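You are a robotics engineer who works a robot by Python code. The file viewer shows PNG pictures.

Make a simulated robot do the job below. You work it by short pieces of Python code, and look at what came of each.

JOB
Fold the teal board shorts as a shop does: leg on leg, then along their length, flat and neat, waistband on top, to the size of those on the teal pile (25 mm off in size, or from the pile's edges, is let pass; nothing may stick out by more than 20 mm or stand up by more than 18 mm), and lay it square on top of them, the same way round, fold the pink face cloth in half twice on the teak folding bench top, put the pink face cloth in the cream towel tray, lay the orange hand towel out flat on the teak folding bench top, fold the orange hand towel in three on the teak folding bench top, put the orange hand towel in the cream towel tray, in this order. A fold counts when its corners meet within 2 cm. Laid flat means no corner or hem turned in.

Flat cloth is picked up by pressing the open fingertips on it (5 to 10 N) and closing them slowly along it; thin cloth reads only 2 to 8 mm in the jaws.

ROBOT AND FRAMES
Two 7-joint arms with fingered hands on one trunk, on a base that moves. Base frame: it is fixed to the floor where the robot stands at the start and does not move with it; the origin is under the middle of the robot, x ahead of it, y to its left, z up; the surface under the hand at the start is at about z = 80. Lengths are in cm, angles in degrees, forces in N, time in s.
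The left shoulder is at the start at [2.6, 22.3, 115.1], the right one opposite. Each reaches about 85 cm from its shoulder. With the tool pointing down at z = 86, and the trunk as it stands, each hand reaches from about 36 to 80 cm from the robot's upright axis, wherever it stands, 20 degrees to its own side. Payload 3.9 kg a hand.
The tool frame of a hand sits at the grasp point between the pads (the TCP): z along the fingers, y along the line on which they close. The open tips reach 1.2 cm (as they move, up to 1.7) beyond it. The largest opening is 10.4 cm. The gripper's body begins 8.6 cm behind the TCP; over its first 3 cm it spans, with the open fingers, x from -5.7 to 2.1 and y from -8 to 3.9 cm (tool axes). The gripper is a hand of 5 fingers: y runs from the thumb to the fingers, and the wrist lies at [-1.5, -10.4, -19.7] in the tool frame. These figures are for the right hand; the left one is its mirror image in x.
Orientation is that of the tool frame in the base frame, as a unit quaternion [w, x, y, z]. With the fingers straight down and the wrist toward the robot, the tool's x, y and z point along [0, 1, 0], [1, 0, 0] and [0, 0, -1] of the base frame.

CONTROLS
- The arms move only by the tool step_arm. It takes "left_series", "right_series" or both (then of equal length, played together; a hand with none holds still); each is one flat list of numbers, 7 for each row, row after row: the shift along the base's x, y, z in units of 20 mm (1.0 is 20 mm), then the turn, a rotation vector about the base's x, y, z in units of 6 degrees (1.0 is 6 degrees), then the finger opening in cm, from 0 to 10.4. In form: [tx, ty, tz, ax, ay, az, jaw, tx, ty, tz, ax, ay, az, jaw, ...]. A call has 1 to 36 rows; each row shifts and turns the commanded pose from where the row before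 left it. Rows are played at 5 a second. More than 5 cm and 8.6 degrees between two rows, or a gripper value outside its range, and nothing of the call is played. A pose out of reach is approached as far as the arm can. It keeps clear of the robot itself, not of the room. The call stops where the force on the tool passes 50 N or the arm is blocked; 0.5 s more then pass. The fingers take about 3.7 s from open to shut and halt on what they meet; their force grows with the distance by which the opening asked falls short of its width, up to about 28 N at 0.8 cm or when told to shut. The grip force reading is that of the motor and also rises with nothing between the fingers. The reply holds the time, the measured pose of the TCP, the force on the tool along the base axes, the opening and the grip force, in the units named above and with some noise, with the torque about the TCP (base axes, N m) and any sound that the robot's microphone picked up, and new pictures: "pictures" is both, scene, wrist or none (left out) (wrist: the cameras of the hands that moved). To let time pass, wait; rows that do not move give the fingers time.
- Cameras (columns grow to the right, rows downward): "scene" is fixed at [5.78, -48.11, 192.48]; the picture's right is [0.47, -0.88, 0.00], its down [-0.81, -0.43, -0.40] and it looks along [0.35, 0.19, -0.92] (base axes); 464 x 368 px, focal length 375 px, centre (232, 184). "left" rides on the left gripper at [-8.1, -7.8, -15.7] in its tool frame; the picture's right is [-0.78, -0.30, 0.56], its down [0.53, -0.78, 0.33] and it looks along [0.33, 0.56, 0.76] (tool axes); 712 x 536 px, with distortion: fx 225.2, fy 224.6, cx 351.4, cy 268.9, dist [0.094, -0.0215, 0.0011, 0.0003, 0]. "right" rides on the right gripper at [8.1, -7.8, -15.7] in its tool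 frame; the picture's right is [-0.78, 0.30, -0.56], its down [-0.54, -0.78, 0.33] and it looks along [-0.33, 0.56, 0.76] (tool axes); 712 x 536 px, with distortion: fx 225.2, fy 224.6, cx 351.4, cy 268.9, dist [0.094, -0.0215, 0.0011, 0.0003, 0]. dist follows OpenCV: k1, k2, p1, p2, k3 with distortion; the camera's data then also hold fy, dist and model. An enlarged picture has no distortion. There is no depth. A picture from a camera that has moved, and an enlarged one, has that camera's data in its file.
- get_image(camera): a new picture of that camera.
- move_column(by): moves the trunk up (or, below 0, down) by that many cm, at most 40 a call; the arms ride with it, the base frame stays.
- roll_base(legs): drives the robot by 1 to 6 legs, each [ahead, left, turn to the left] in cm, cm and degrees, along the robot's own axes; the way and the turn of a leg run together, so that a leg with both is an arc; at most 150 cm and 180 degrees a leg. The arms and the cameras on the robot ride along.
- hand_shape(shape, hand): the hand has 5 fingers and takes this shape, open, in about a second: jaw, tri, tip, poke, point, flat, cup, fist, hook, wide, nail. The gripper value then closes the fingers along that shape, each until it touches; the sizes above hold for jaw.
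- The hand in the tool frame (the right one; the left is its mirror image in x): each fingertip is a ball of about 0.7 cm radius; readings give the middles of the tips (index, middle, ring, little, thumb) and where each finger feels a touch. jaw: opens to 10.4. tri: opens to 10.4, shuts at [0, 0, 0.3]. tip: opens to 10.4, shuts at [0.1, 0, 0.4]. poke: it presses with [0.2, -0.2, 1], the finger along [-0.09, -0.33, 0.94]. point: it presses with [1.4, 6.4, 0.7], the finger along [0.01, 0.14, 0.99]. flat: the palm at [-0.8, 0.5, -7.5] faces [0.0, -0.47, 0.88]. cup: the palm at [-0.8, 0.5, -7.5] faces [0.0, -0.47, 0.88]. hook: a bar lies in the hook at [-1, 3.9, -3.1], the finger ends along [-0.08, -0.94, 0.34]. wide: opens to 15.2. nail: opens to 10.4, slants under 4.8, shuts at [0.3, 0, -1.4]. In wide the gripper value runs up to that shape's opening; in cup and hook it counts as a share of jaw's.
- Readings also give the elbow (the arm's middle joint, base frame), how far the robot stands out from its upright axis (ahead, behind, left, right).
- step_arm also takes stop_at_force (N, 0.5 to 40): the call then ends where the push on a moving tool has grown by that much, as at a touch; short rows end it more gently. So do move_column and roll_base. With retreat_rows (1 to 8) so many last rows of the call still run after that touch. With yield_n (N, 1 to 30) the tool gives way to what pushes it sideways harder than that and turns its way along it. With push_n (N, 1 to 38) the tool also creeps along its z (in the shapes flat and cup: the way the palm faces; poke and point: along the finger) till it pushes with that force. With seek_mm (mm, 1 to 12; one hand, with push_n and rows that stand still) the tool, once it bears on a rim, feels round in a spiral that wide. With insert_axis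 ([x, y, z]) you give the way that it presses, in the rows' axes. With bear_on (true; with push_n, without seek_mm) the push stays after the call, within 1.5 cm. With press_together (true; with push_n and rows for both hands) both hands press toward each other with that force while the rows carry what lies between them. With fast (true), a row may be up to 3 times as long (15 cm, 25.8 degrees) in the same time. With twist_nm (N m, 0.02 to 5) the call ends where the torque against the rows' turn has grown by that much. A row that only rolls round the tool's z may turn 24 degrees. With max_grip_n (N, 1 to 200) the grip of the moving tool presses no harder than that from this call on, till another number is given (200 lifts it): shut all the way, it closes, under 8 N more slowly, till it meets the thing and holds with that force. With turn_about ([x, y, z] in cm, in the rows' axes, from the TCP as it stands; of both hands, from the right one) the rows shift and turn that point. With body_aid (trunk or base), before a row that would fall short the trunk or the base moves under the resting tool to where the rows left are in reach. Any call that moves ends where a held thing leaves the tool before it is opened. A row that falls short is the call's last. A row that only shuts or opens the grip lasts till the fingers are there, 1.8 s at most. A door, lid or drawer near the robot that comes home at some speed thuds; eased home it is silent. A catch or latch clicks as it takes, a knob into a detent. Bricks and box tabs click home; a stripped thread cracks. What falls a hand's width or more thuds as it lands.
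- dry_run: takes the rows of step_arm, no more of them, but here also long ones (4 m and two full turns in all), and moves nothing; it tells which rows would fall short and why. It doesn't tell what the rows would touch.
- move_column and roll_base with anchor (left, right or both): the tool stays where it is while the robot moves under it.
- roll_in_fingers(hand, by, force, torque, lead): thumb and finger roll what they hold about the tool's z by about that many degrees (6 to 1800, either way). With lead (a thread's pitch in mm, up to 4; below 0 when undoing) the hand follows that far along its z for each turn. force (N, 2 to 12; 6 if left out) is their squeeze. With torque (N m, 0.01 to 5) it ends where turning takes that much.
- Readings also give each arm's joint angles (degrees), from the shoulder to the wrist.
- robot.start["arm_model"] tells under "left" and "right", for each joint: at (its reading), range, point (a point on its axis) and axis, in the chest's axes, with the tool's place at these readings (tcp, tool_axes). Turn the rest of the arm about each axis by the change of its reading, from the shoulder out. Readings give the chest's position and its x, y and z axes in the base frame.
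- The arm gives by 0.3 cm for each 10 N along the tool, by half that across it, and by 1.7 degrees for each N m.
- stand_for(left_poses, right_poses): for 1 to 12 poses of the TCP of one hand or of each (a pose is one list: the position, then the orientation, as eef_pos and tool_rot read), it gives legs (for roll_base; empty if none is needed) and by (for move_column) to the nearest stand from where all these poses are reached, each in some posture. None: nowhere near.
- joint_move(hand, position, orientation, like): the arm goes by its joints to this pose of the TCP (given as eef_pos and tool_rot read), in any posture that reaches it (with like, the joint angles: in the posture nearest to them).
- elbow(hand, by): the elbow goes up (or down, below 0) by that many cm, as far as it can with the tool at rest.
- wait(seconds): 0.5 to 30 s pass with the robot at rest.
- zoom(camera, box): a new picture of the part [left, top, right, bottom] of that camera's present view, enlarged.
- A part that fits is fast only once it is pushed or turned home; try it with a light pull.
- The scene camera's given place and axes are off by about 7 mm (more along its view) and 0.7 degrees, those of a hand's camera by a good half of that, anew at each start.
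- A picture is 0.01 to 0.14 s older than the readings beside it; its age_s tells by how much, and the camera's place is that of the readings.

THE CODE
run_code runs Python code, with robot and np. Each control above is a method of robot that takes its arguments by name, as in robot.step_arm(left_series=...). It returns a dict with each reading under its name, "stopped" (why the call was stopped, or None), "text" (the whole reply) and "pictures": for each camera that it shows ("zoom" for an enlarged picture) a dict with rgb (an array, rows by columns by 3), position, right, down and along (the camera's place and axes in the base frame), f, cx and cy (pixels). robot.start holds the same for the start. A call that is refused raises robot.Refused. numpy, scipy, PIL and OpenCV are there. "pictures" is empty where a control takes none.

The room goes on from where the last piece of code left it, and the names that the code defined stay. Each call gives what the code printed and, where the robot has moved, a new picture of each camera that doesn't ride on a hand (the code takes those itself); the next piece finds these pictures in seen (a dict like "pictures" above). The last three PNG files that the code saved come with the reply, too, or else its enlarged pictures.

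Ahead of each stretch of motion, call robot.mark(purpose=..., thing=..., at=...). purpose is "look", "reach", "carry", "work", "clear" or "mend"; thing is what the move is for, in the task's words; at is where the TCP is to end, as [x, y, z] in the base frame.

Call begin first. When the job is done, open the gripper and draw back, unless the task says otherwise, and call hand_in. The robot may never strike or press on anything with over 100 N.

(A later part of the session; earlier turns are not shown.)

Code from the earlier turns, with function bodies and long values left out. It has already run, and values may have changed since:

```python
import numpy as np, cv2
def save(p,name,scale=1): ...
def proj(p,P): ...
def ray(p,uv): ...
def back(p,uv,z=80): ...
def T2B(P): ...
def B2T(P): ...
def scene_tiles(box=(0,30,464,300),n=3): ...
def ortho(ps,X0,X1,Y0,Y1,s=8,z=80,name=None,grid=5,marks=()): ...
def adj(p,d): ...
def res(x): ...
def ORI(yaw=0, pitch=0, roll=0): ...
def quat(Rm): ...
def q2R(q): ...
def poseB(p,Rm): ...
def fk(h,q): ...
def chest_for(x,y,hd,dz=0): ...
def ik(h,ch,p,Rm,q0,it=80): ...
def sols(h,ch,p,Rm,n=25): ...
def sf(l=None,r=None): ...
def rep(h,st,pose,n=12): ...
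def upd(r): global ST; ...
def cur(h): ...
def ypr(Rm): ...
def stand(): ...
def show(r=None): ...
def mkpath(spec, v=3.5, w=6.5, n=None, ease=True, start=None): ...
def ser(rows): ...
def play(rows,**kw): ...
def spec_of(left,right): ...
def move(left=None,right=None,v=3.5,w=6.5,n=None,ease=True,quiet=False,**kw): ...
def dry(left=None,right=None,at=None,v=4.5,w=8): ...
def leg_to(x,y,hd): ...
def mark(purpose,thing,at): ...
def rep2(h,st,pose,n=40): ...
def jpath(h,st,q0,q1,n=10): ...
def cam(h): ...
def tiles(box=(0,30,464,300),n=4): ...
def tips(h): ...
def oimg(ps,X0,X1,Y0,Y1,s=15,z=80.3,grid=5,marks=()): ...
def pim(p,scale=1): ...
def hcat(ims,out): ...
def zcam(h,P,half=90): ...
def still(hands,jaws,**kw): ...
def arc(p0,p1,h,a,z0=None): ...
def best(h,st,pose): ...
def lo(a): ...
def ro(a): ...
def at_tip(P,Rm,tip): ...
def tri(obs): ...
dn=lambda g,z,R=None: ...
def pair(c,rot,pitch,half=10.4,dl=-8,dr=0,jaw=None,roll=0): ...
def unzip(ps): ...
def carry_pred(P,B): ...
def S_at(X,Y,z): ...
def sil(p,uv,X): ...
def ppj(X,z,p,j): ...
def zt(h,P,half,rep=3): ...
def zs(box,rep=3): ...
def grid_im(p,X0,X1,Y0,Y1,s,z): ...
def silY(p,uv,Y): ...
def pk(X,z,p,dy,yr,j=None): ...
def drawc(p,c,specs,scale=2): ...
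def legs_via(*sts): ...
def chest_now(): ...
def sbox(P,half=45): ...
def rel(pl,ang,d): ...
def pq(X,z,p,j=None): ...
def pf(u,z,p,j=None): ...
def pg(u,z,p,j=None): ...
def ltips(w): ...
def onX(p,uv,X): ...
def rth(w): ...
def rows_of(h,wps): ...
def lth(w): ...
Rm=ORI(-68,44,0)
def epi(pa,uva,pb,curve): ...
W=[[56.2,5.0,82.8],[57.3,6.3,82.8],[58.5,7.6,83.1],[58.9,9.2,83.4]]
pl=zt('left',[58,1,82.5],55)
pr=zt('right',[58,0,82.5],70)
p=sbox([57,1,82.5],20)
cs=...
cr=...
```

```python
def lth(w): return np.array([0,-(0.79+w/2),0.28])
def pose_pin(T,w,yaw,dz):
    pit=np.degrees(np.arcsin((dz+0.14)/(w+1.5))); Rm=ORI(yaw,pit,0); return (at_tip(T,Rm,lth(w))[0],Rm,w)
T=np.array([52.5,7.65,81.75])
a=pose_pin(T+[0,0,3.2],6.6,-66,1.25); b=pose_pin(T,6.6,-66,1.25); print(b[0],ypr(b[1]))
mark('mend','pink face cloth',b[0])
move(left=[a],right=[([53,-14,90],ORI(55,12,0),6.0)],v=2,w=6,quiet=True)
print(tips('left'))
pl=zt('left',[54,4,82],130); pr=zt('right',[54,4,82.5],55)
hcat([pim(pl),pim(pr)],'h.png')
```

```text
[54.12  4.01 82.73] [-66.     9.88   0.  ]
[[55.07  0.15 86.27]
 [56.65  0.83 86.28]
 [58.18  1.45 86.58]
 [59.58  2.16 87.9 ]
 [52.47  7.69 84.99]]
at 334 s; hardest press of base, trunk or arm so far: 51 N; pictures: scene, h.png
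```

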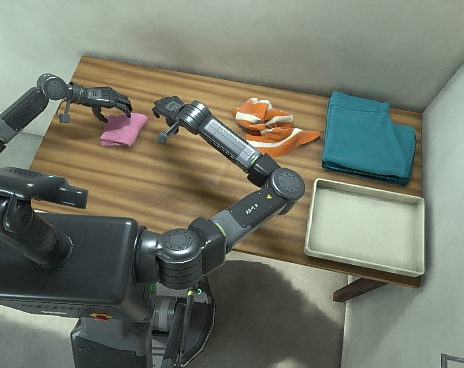

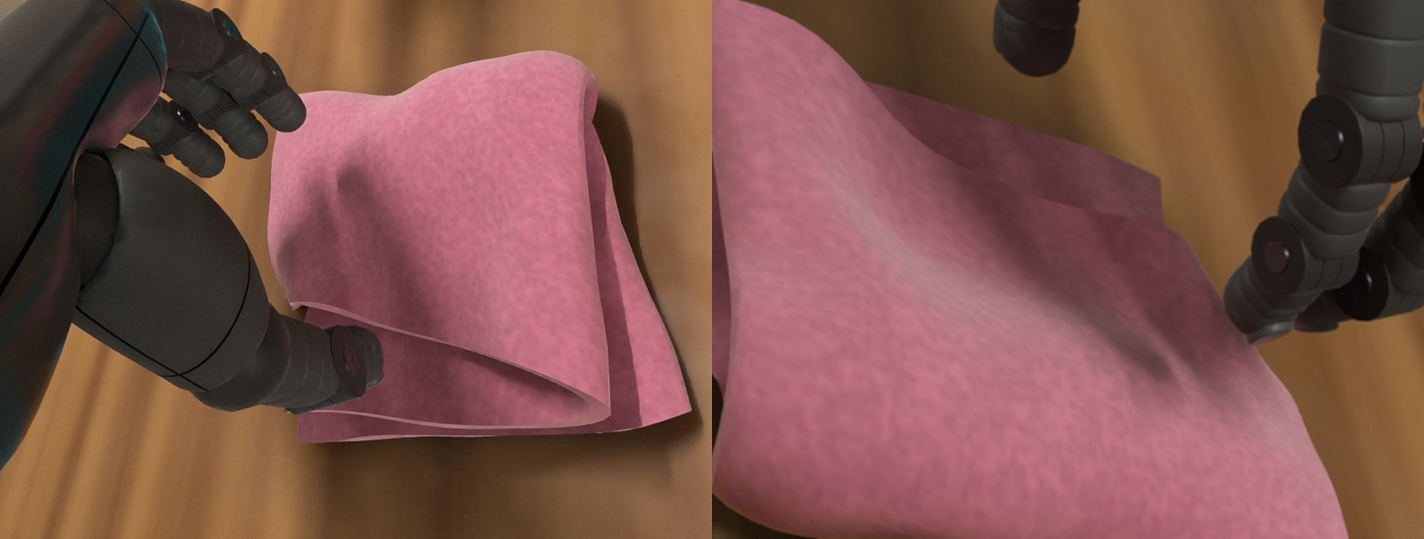

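```python
move(left=[b],v=1.2,quiet=True)
r=still(['left'],[6.6]*4,push_n=4); show(r); print(tips('left')); print(r['text'][:1500])
pl=zt('left',[54,4,82],130); pr=zt('right',[54,4,82.5],55)
hcat([pim(pl),pim(pr)],'h.png')
```

```text
stopped: None
t 336.6 stand [  0.76 -11.91   8.4 ] chest z 115.5
left [54.12  4.02 82.52] ypr [-66.3   9.7   0.1] w 6.34 gf 0.1 F [-0.1  0.4  2.2] elb [ 22.  30. 101.] q [ 61  33 -63  76  95 -55 -48]
right [ 53.01 -14.04  90.  ] ypr [55.1 12.1  0.2] w 5.98 gf 0.0 F [ 0.3 -0.3  0.2] elb [ 31. -53. 104.] q [ 62  46 -65 108  62 -49  11]
[[55.13  0.08 82.79]
 [56.71  0.76 82.81]
 [58.25  1.37 83.13]
 [59.64  2.06 84.46]
 [52.57  7.65 81.67]]
t: 336.6
left_eef_pos: [51.08, 18.34, 82.52]
left_tool_rot: [0.079, 0.939, 0.334, 0.029]
left_ft_force: [-0.2, 0.4, 2.2]
left_mean force: [-0.13, 0.27, 2.13]
left_wrist_torque: [0.1, 0.02, 0.02]
left_grip_width: 6.34
left_finger_force: 0.1
left_shape: jaw
left_fingertips: [[-0.66, 4.0, 0.41], [1.06, 4.02, 0.39], [2.71, 4.13, 0.09], [4.27, 4.28, -1.23], [0.03, -4.03, 0.18]]
left_joint angles: [61.0, 32.6, -63.4, 76.0, 95.1, -55.2, -48.0]
left_elbow: [13.6, 34.9, 100.9]
right_eef_pos: [54.83, 0.64, 90.0]
right_tool_rot: [0.016, 0.167, 0.98, 0.104]
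right_ft_force: [0.4, -0.2, 0.2]
right_mean force: [0.4, -0.19, 0.08]
right_wrist_torque: [0.01, 0.06, 0.05]
right_grip_width: 5.98
right_finger_force: 0.0
right_shape: jaw
right_fingertips: [[0.61, 3.74, 0.43], [-1.18, 3.72, 0.43], [-2.68, 3.73, 0.02], [-4.23, 3.98, -1.31], [0.03, -3.68, 0.35]]
right_joint angles: [62.2, 46.1, -64.7, 107.5, 62.2, -49.4, 11.1]
right_elbow: [43.8, -42.6, 103.7]
left joints allow a turn about the tool's z of: [80.0, -220.0]
trunk travel left (down, up): [-27.0, 12.2]
robot x, y, heading: [3.91, -11.27, 23.9]
stands out: [61.0, 38.0, 46.0, 52.0]
chest position: [3.08, -11.78, 115.5]
chest axes: [[0.9135, 0.4029, -0.0562], [-0.4035, 0.915, 0.0002], [0.0515, 0.0225, 0.9984]]
hardest press of base, trunk or arm so far: 51 N
stops so far: 1
at 337 s; hardest press of base, trunk or arm so far: 51 N; pictures: scene, h.png
```

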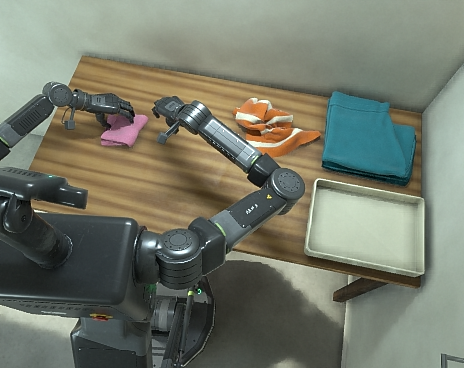

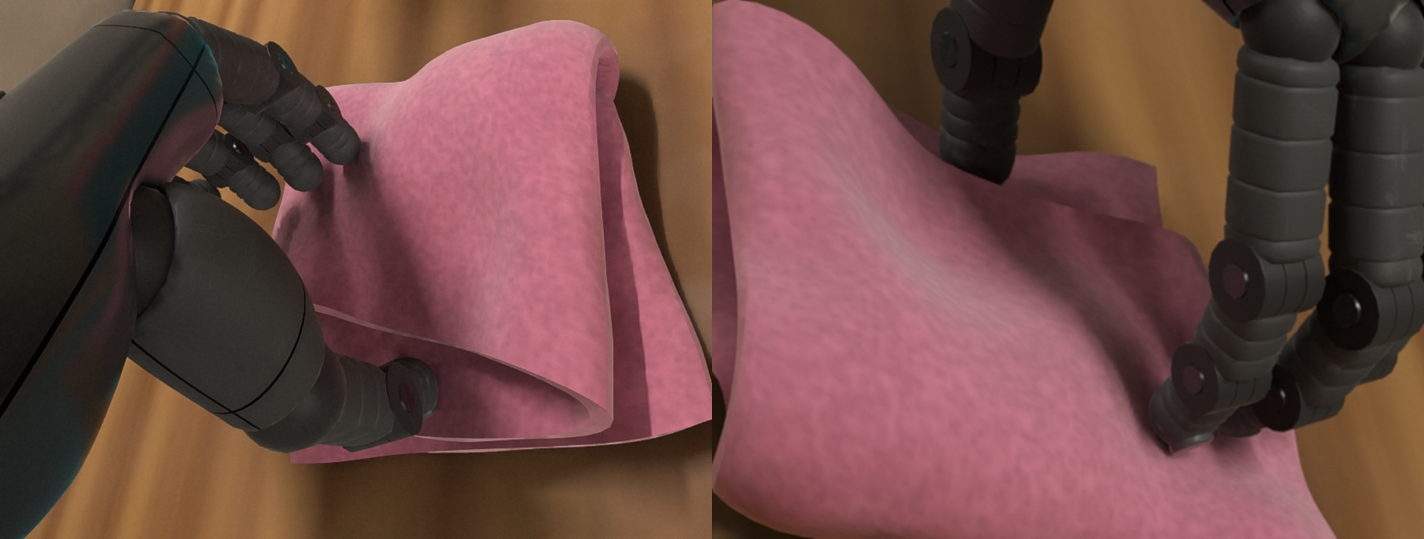

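```python
p0,Rm0=cur('left'); T=p0+Rm0@lth(6.6); T[2]-=0.12
wps=[pose_pin(T,w,-66,1.12) for w in [6.6,6.6]+list(np.linspace(6.6,4.4,7)[1:])]
rows={'left':rows_of('left',wps+[wps[-1]])}
r=play(rows); show(r); print(tips('left'))
pl=zt('left',[54,4,82],130); pr=zt('right',[54,4,82.5],55)
hcat([pim(pl),pim(pr)],'h.png')
```

```text
stopped: None
t 338.7 stand [  0.76 -11.91   8.4 ] chest z 115.5
left [53.72  5.   82.41] ypr [-66.   12.2   0.3] w 4.42 gf 0.0 F [ 0.  -1.9  3. ] elb [ 21.  31. 100.] q [ 59  35 -61  77  97 -54 -51]
right [ 53.   -14.07  90.01] ypr [55.1 12.1  0.2] w 5.98 gf 0.1 F [ 0.4 -0.2  0.1] elb [ 31. -53. 104.] q [ 62  46 -65 107  62 -49  11]
[[54.35  2.1  82.63]
 [55.98  2.66 82.62]
 [57.34  3.37 82.92]
 [58.8   4.14 84.23]
 [52.49  7.66 81.47]]
at 339 s; hardest press of base, trunk or arm so far: 51 N; pictures: scene, h.png
```

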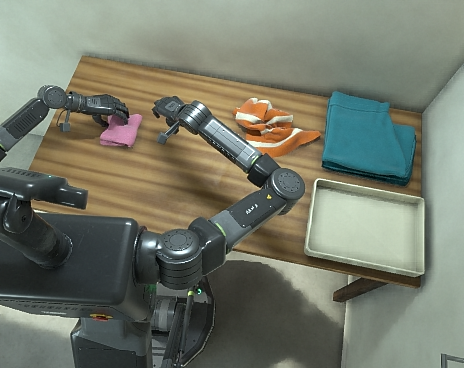

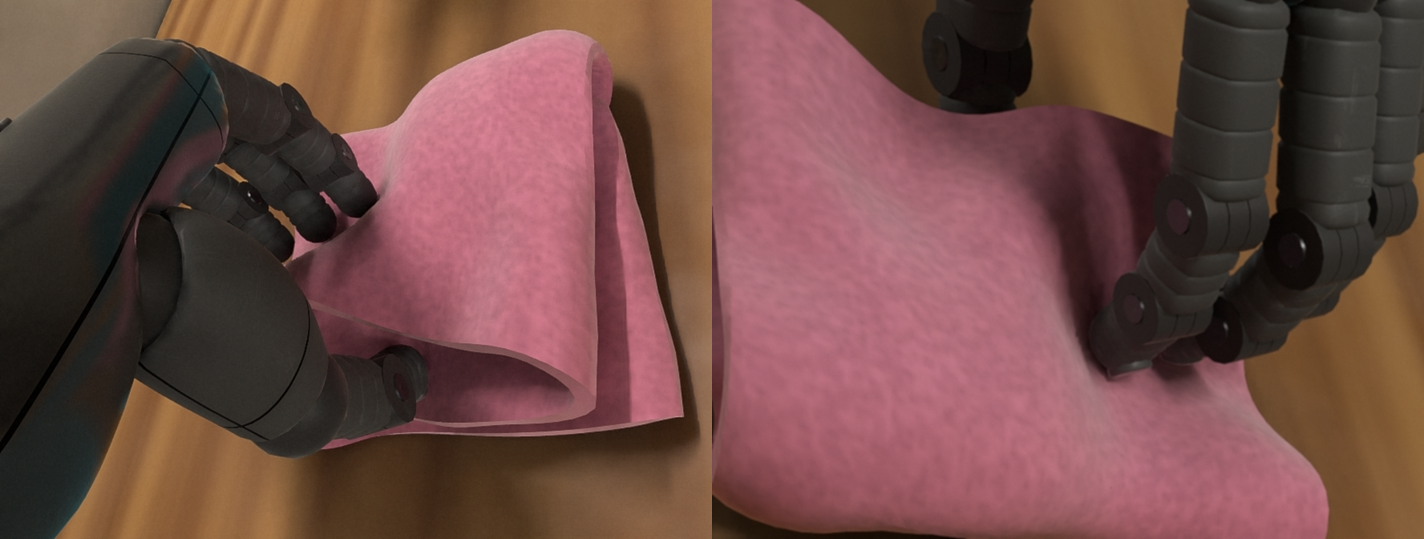

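```python
pl=zt('left',[53,6,82],60); pr=zt('right',[56,2,82.5],90)
hcat([pim(pl),pim(pr)],'h.png')
p=sbox([54,4,82],24)
hcat([pim(p,2),oimg([p],44,64,-6,14,s=36,z=82.0,grid=2)],'s.png')
```

```text
at 339 s; hardest press of base, trunk or arm so far: 51 N; pictures: h.png, s.png
```

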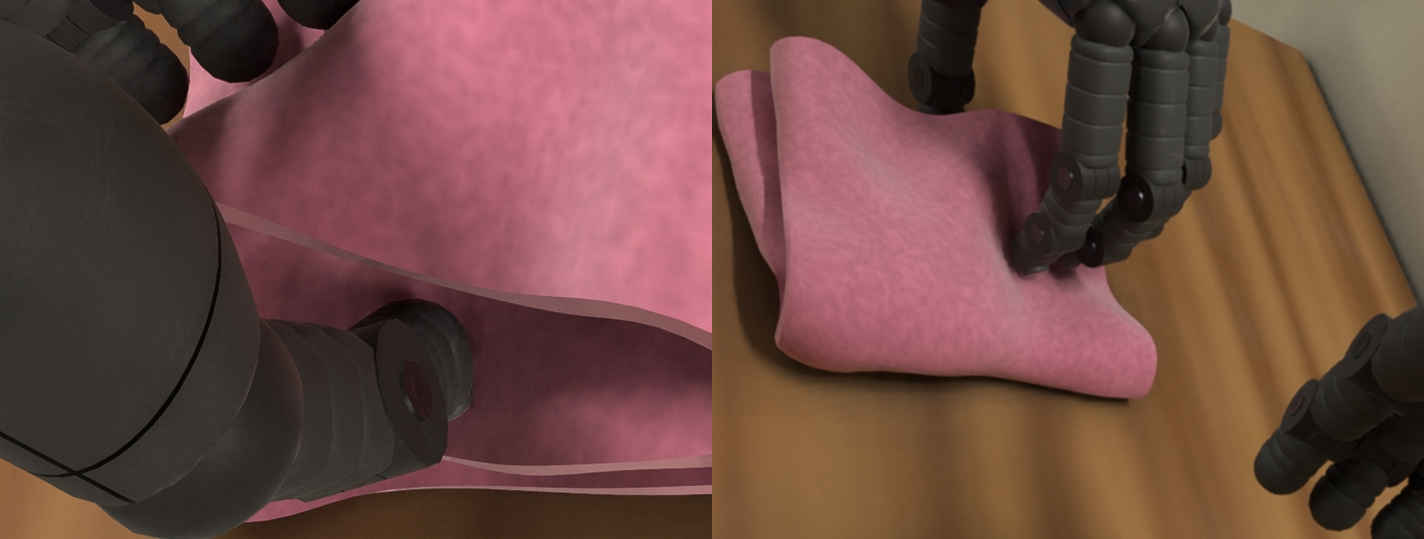

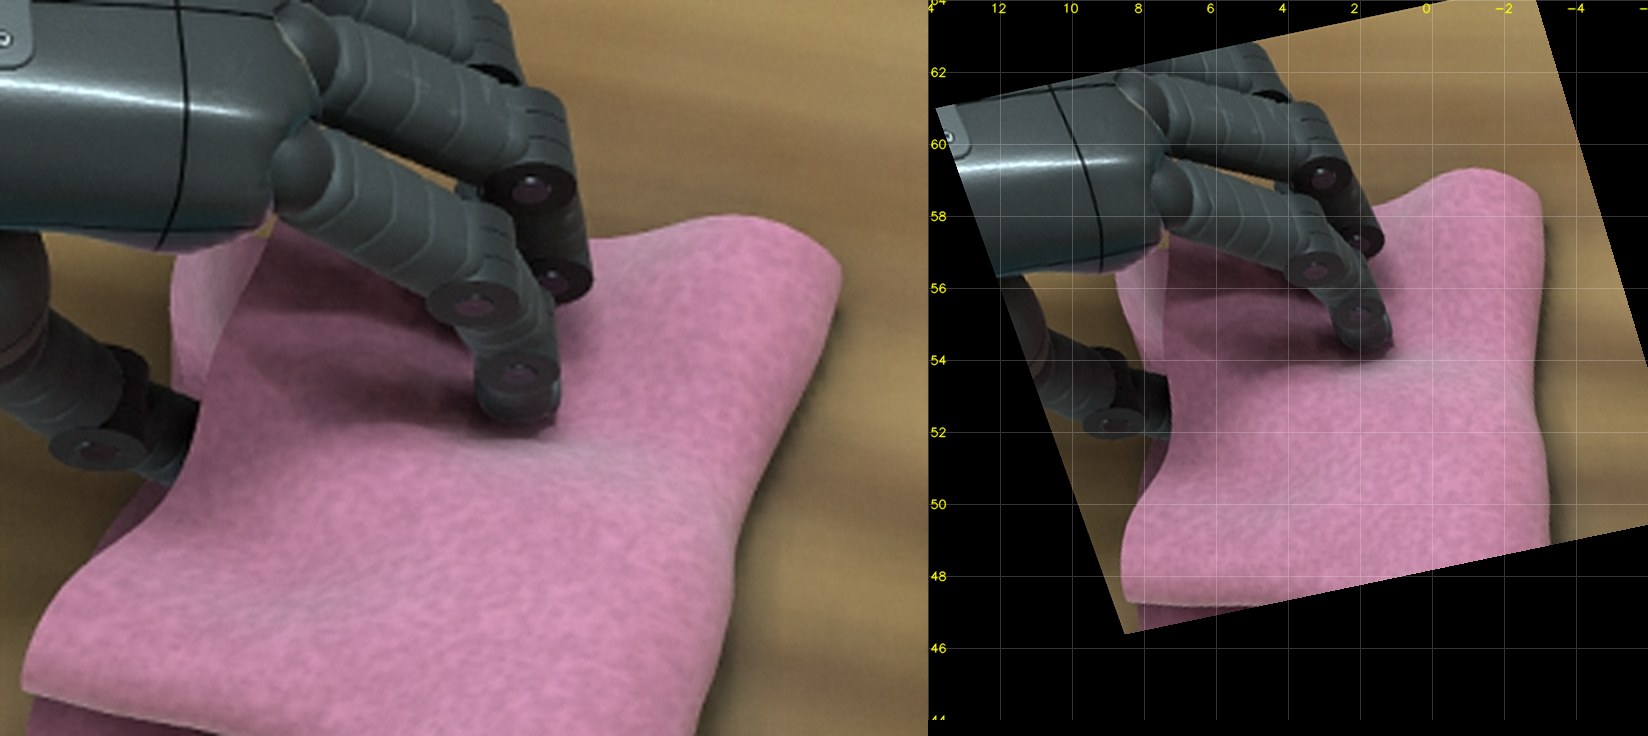

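```python
cr=[(x-712,y) for x,y in [(800,38),(830,45),(865,72),(895,100),(930,115),(965,113),(1000,110),(1030,117),(1060,130)]]
cs=[(x/2,y/2) for x,y in [(22,685),(40,610),(90,555),(150,510),(185,460),(200,400),(215,340),(245,285),(272,228)]]
for uv in [(225,205),(300,232),(380,262),(460,283),(550,298),(640,310),(705,335)]:
    print(uv,epi(pl,uv,pr,cr)[:2],epi(pl,uv,p,cs)[:2])
```

```text
(225, 205) (array([53.13,  6.11, 84.79]), [0.2, 0.1]) (array([53.14,  6.12, 84.8 ]), [1.0, 0.2])
(300, 232) (array([52.38,  6.3 , 84.19]), [0.8, 0.3]) (array([52.39,  6.3 , 84.17]), [0.6, 0.1])
(380, 262) (array([51.54,  6.54, 83.6 ]), [0.4, 0.1]) (array([51.61,  6.5 , 83.5 ]), [0.5, 0.4])
(460, 283) (array([50.35,  6.89, 83.63]), [0.1, 0.0]) (array([50.5,  6.8, 83.4]), [0.2, 0.3])
(550, 298) (array([48.88,  7.32, 84.16]), [0.9, 0.3]) (array([48.97,  7.26, 83.99]), [0.7, 0.1])
(640, 310) (array([47.84,  7.51, 84.18]), [0.7, 0.2]) (array([47.82,  7.53, 84.25]), [0.2, 0.2])
(705, 335) (array([47.5 ,  7.68, 83.94]), [20.6, 6.9]) (array([47.33,  7.67, 83.85]), [0.0, 0.2])
at 339 s; hardest press of base, trunk or arm so far: 51 N; pictures: none, as the robot has not moved
```

```python
p0,Rm0=cur('left'); 
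Rm1=ORI(-66,8,0); Rm2=ORI(-72,40,0)
pa=at_tip([52.5,7.7,84.0],Rm1,lth(4.4))[0]; pb=at_tip([51.5,10.5,85.0],Rm2,lth(3.6))[0]
mark('mend','pink face cloth',pb)
move(left=[(pa,Rm1,4.4),(pb,Rm2,3.6)],v=1.6,w=6)
print(tips('left'))
pl=zt('left',[53,5,82.5],120); pr=zt('right',[53,4,82.5],62)
hcat([pim(pl),pim(pr)],'h.png')
p=sbox([53,4,82],26)
hcat([pim(p,2),oimg([p],43,63,-6,14,s=36,z=82.0,grid=2)],'s.png')
```

```text
stopped: None
t 340.9 stand [  0.76 -11.91   8.4 ] chest z 115.54
left [52.06  8.92 86.78] ypr [-71.7  40.2  -0.1] w 3.55 gf 0.1 F [-0.2 -0.1  0.1] elb [17. 32. 96.] q [ 46  37 -41  70 127 -64 -84]
right [ 53.   -14.01  90.01] ypr [55.1 12.1  0.2] w 5.98 gf 0.1 F [ 0.4 -0.3  0.3] elb [ 31. -53. 104.] q [ 62  46 -65 107  62 -49  11]
[[52.2   6.66 88.09]
 [53.69  7.22 88.18]
 [55.22  7.85 88.39]
 [56.65  8.98 89.46]
 [51.48 10.54 84.92]]
at 341 s; hardest press of base, trunk or arm so far: 51 N; pictures: scene, h.png, s.png
```

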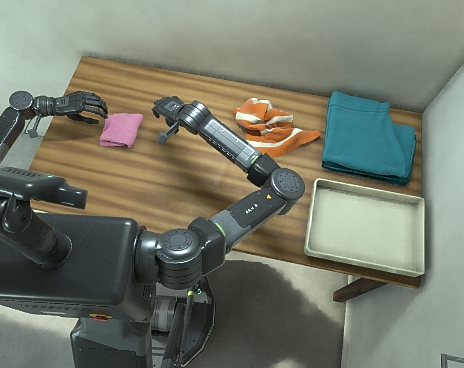

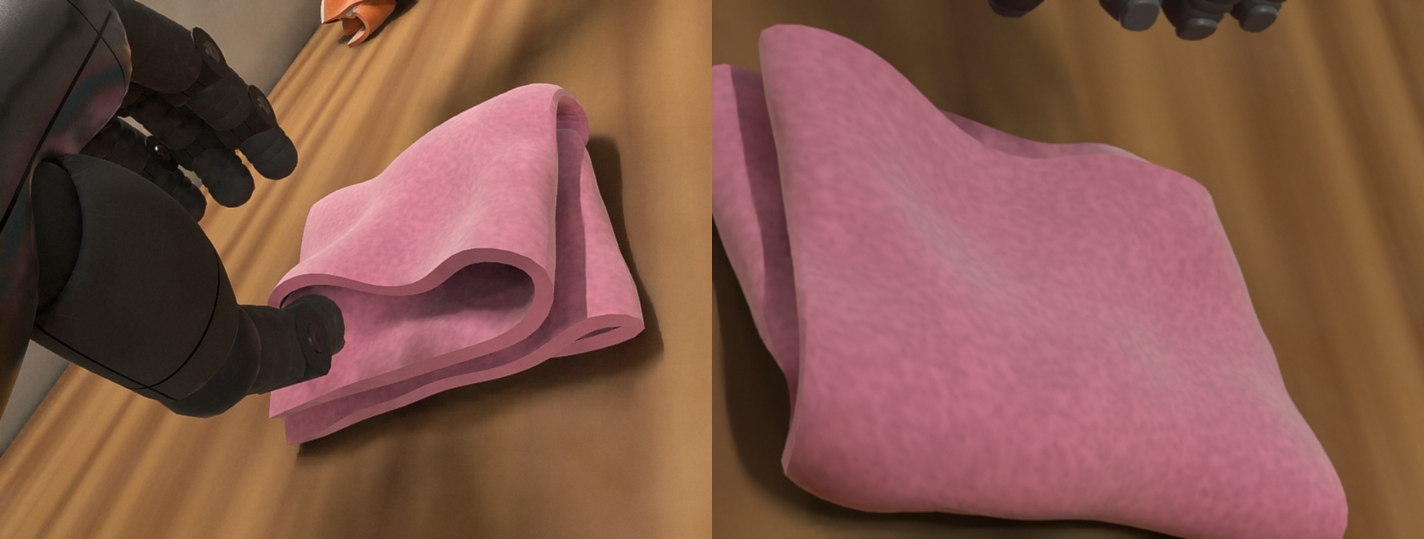

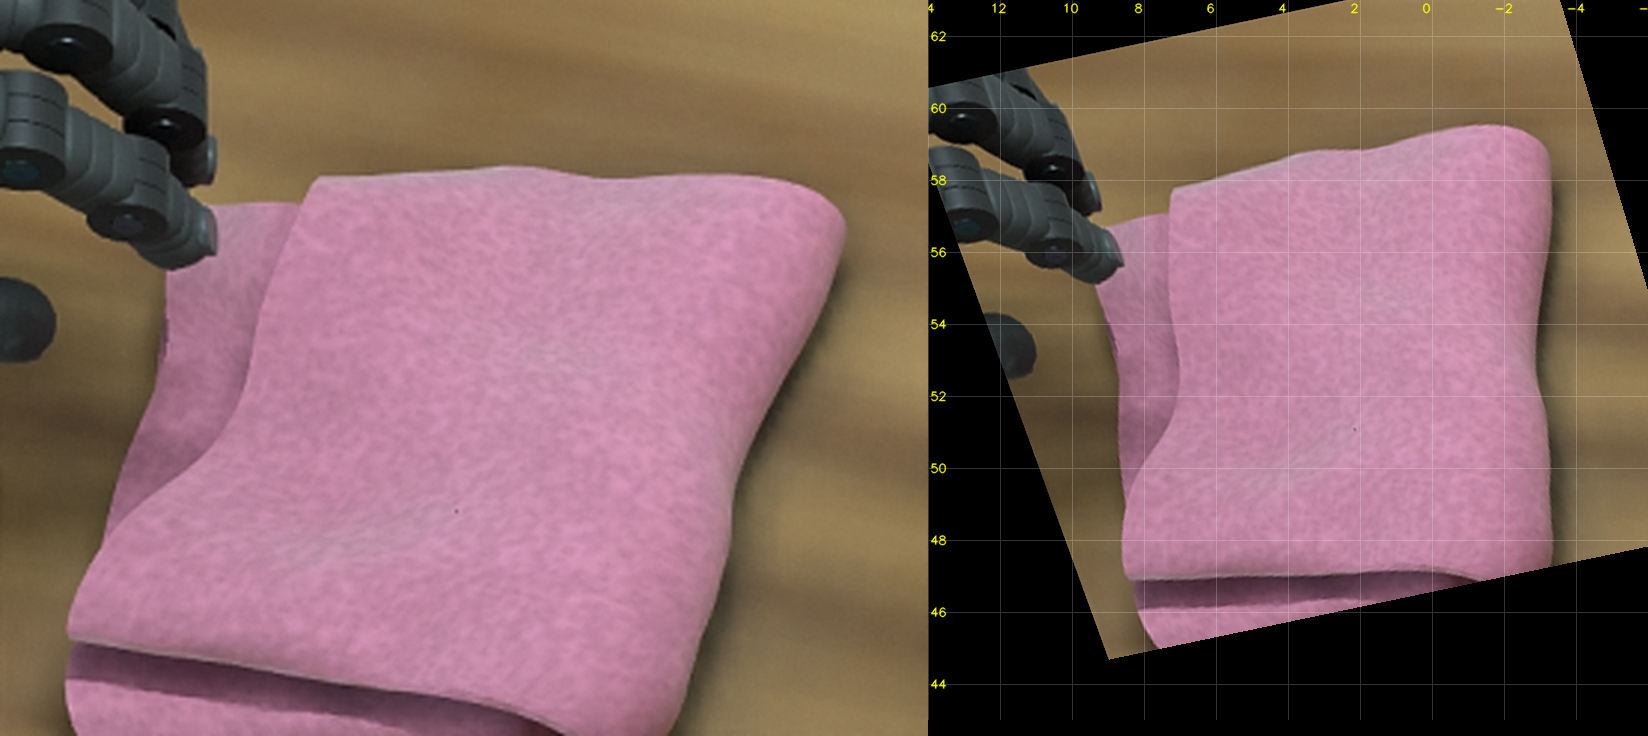

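```python
pl=zt('left',[53,6.5,83],62)
hcat([pim(pl,1.5)],'h.png')
print(B2T(pl['position']))
```

```text
[39.4  21.63 93.81]
at 341 s; hardest press of base, trunk or arm so far: 51 N; pictures: h.png
```

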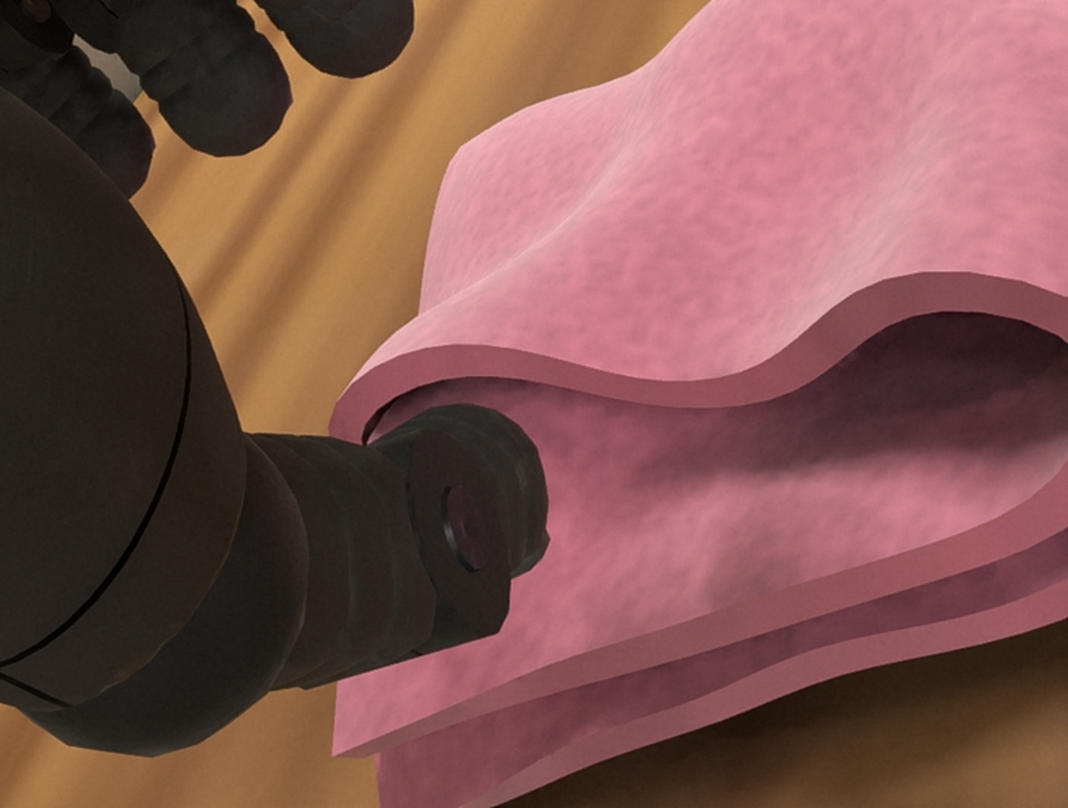

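```python
print([B2T(back(pl,np.array([333/1.5,757/1.5]),z))[0].round(2) for z in (81,81.5,82)])
pl=zt('left',[55,9,81.2],50)
hcat([pim(pl,1.3)],'h.png')
print(ORI(-60,0,72).round(2))
```

```text
[array([57.1 ,  8.96, 81.  ]), array([56.41,  9.45, 81.5 ]), array([55.72,  9.95, 82.  ])]
[[ 0.27  0.5   0.82]
 [ 0.15 -0.87  0.48]
 [ 0.95  0.   -0.31]]
at 341 s; hardest press of base, trunk or arm so far: 51 N; pictures: h.png
```

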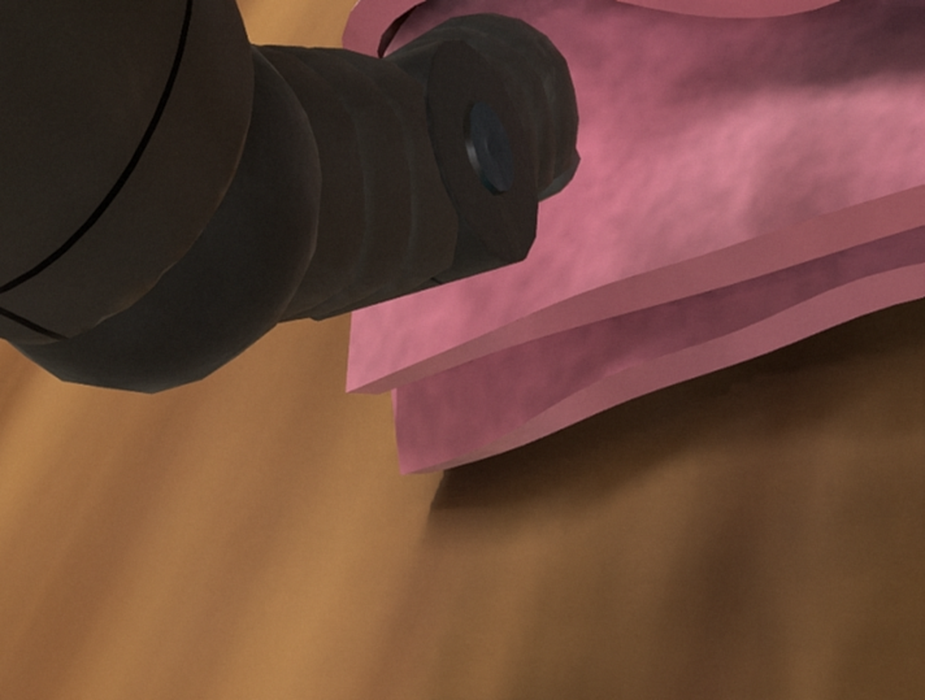

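```python
Rm=ORI(-5,0,0)
mark('mend','pink face cloth',[48.6,6.2,83.4])
move(left=[([49.5,6.8,88],ORI(-30,14,0),4.6),([48.6,6.2,86.6],Rm,4.8),([48.6,6.2,83.4],Rm,4.8)],v=2.2,w=7.5)
print(tips('left'))
pl=zt('left',[49,5,83],130); pr=zt('right',[50,5,83],62)
hcat([pim(pl),pim(pr)],'h.png')
```

```text
stopped: None
t 344.2 stand [  0.76 -11.91   8.4 ] chest z 115.51
left [48.58  6.   83.34] ypr [-5.3 -0.  -0.3] w 4.7 gf 0.1 F [ 0.2 -0.1  0. ] elb [19. 32. 99.] q [ 54  37 -63 109  34 -75  50]
right [ 53.   -14.06  90.  ] ypr [55.1 12.1  0.2] w 5.98 gf 0.1 F [ 0.4 -0.3  0.2] elb [ 31. -53. 104.] q [ 62  46 -65 107  62 -49  11]
[[51.54  5.16 82.91]
 [51.78  6.82 82.92]
 [52.    8.37 83.23]
 [52.3   9.98 84.48]
 [45.4   6.42 82.98]]
at 344 s; hardest press of base, trunk or arm so far: 51 N; pictures: scene, h.png
```

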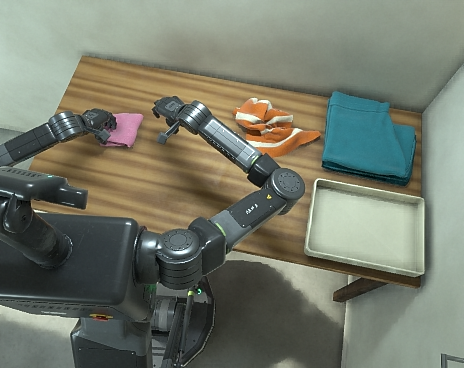

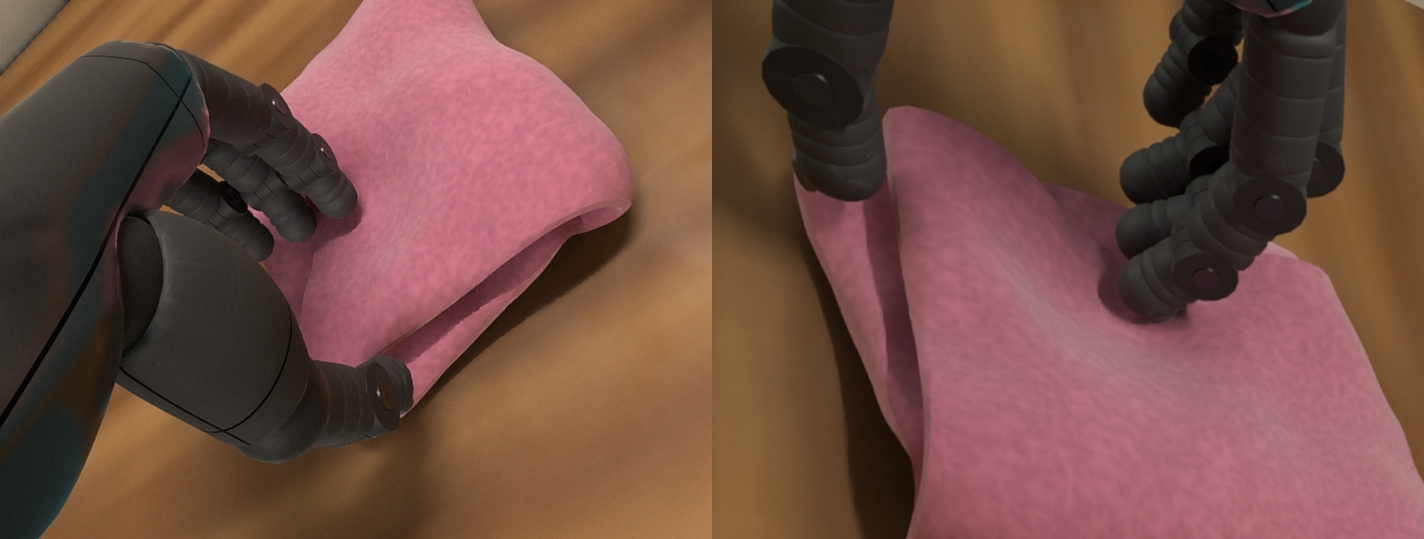

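```python
rows={'left':np.array([[0,0,0.03,0,0,0,j] for j in list(np.linspace(4.8,0,10)[1:])+[0]])}
r=play(rows,max_grip_n=11); show(r)
print(best('right',(*stand(),0),(np.array([50,-15,101]),ORI(-60,0,72))))
dry(left=[([50,3,95],ORI(-5,5,0)),([58,-2,116],ORI(-10,15,0))],right=[([51,-16,95],ORI(0,6,36)),([50,-16,101],ORI(-60,0,72))])
```

```text
stopped: None
t 347.3 stand [  0.76 -11.91   8.4 ] chest z 115.49
left [48.55  6.05 83.91] ypr [-5.2 -0.  -0.3] w 1.18 gf 10.8 F [ 0.1 -0.2  0. ] elb [19. 32. 99.] q [ 55  38 -64 110  34 -75  51]
right [ 53.   -14.05  90.  ] ypr [55.1 12.1  0.2] w 5.98 gf 0.1 F [0.3 0.1 0.5] elb [ 31. -53. 104.] q [ 62  46 -65 107  62 -49  11]
(np.float64(11.728389910119574), array([ 12.16,  -3.83, -32.09, 132.27, -47.48, -79.45, 108.27]), array([ 13.15, -29.27,  83.15]))
rows 16 every row is in reach
at 347 s; hardest press of base, trunk or arm so far: 51 N; pictures: scene
```

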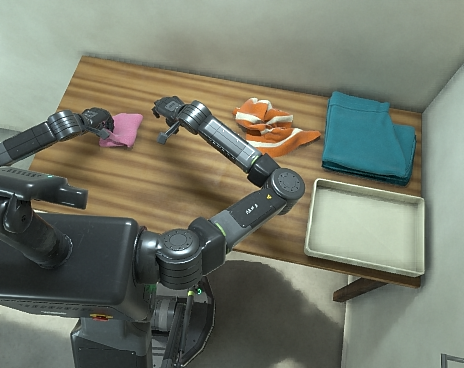

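```python
mark('mend','pink face cloth',[57,-1,116])
move(left=[([50,4.5,95],ORI(-5,5,0),0),([57,-1,116],ORI(-10,15,0),0)],right=[([52,-17,94],ORI(35,10,14),5.0),([51,-19,100],ORI(0,5,42),4.0)],v=3.0,w=7)
pl=zt('left',[57,-1,104],170); pr=zt('right',[57,-1,100],200)
hcat([pim(pl),pim(pr)],'h.png')
p=sbox([57,-1,102],50)
hcat([pim(p,2)],'s.png')
```

```text
stopped: None
t 351.3 stand [  0.76 -11.91   8.4 ] chest z 115.4
left [ 57.08  -1.01 115.97] ypr [-9.6 14.9  0.1] w 0.8 gf 10.7 F [ 0.1  0.2 -0.5] elb [ 30.  24. 114.] q [ 90  20 -53  94  49 -90  42]
right [ 51.03 -18.92  99.96] ypr [-0.1  4.8 41.8] w 4.1 gf 0.0 F [0.2 0.1 0. ] elb [ 25. -59. 105.] q [ 53  59 -47 125  51 -55  83]
at 353 s; hardest press of base, trunk or arm so far: 51 N; pictures: scene, h.png, s.png
```

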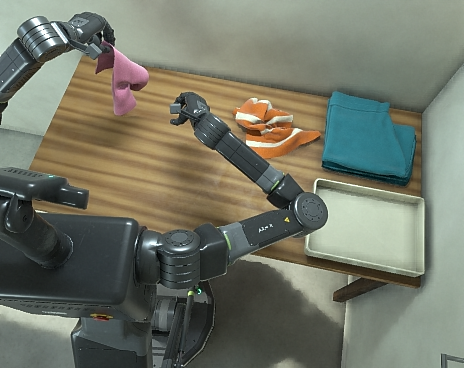

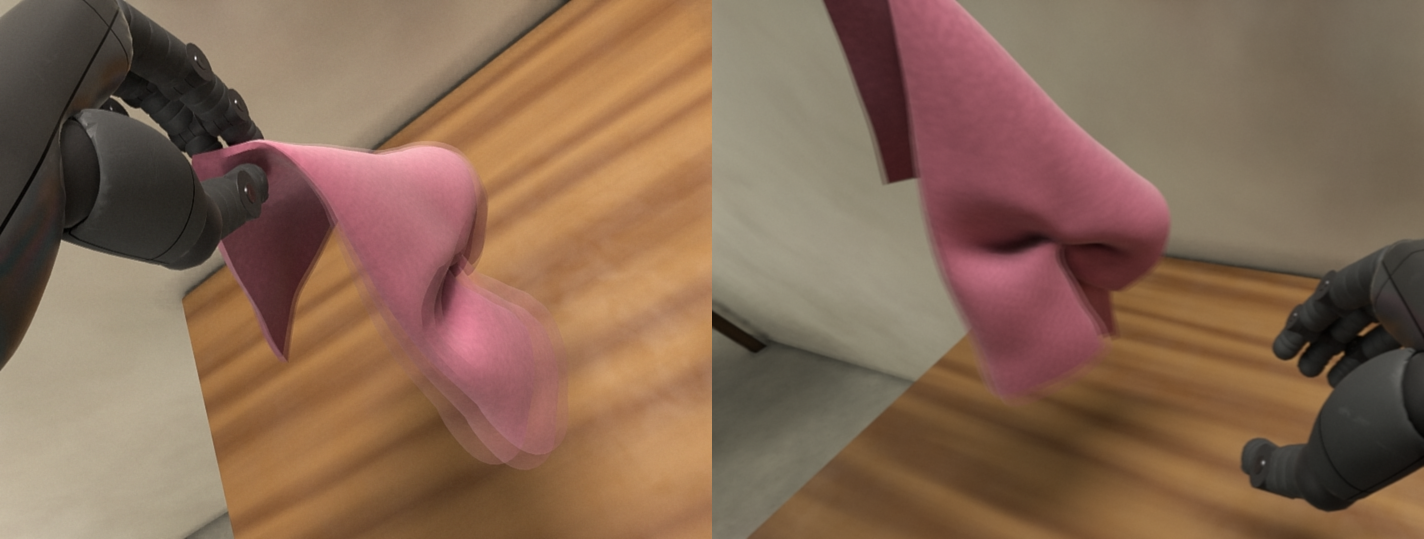

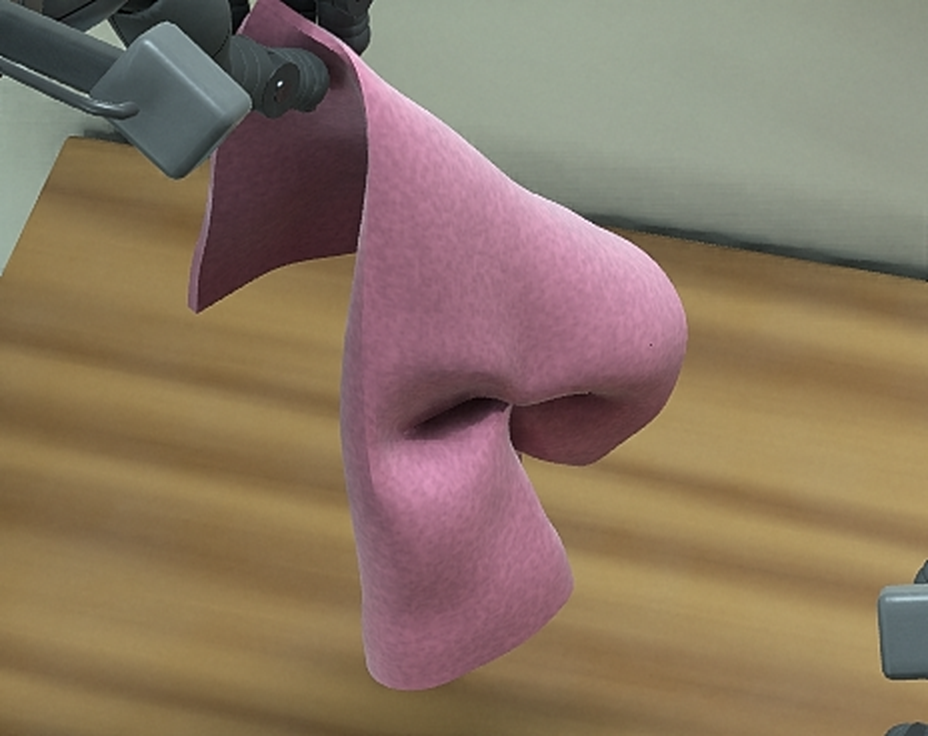

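```python
pl=zt('left',[57,-1,106],170,1); pr=zt('right',[57,-1,104],200,1)
hcat([pim(pl),pim(pr)],'h.png')
p=sbox([57,-1,108],56)
p2=sbox([57,-1,116],20)
hcat([pim(p,1.8),pim(p2,1.8)],'s.png')
```

```text
at 356 s; hardest press of base, trunk or arm so far: 51 N; pictures: h.png, s.png
```

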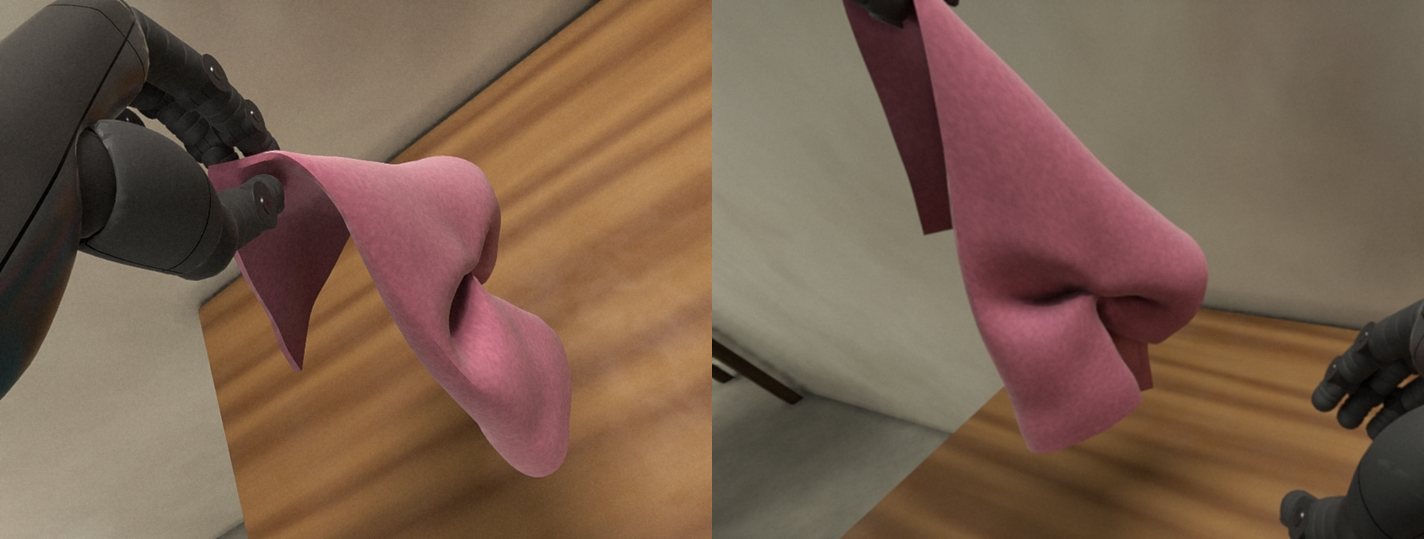

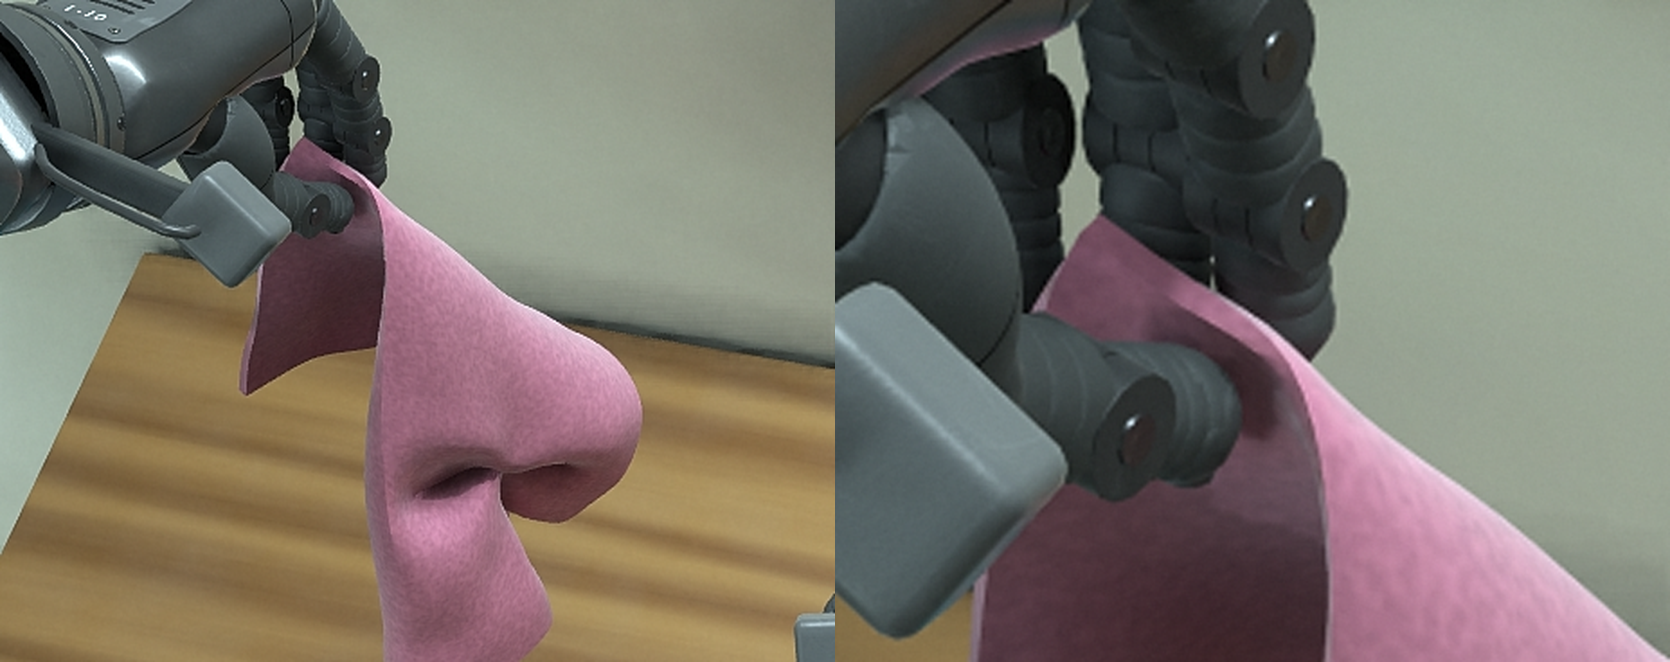

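```python
print('corner',tri([(pl,np.array([302,371])),(pr,np.array([924-712,235])),(p,np.array([245/1.8,394/1.8]))]))
print('dimple',tri([(pl,np.array([470,275])),(pr,np.array([1098-712,298])),(p,np.array([500/1.8,472/1.8]))]))
print('bulge',tri([(pr,np.array([1205-712,265])),(p,np.array([640/1.8,420/1.8]))]))
print('bottom',tri([(pl,np.array([540,476])),(pr,np.array([1040-712,452]))]))
print('c2',[B2T(back(pr,np.array([1153-712,388]),z))[0].round(1) for z in (88,92,96)])
p3=zt('left',[58,3,105],50,1); p4=zt('right',[58,3,105],50,1)
hcat([pim(p3),pim(p4)],'h.png')
```

```text
corner (array([ 54.97,   4.22, 106.48]), [1.7, 0.7, 1.4])
dimple (array([ 55.76,  -4.78, 103.16]), [0.8, 1.1, 1.2])
bulge (array([ 59.3 ,  -9.56, 103.46]), [2.0, 1.6])
bottom (array([49.26, -0.94, 95.56]), [3.0, 2.2])
c2 [array([60.8,  1.8, 88. ]), array([58.1, -1.8, 92. ]), array([55.4, -5.4, 96. ])]
at 356 s; hardest press of base, trunk or arm so far: 51 N; pictures: h.png
```

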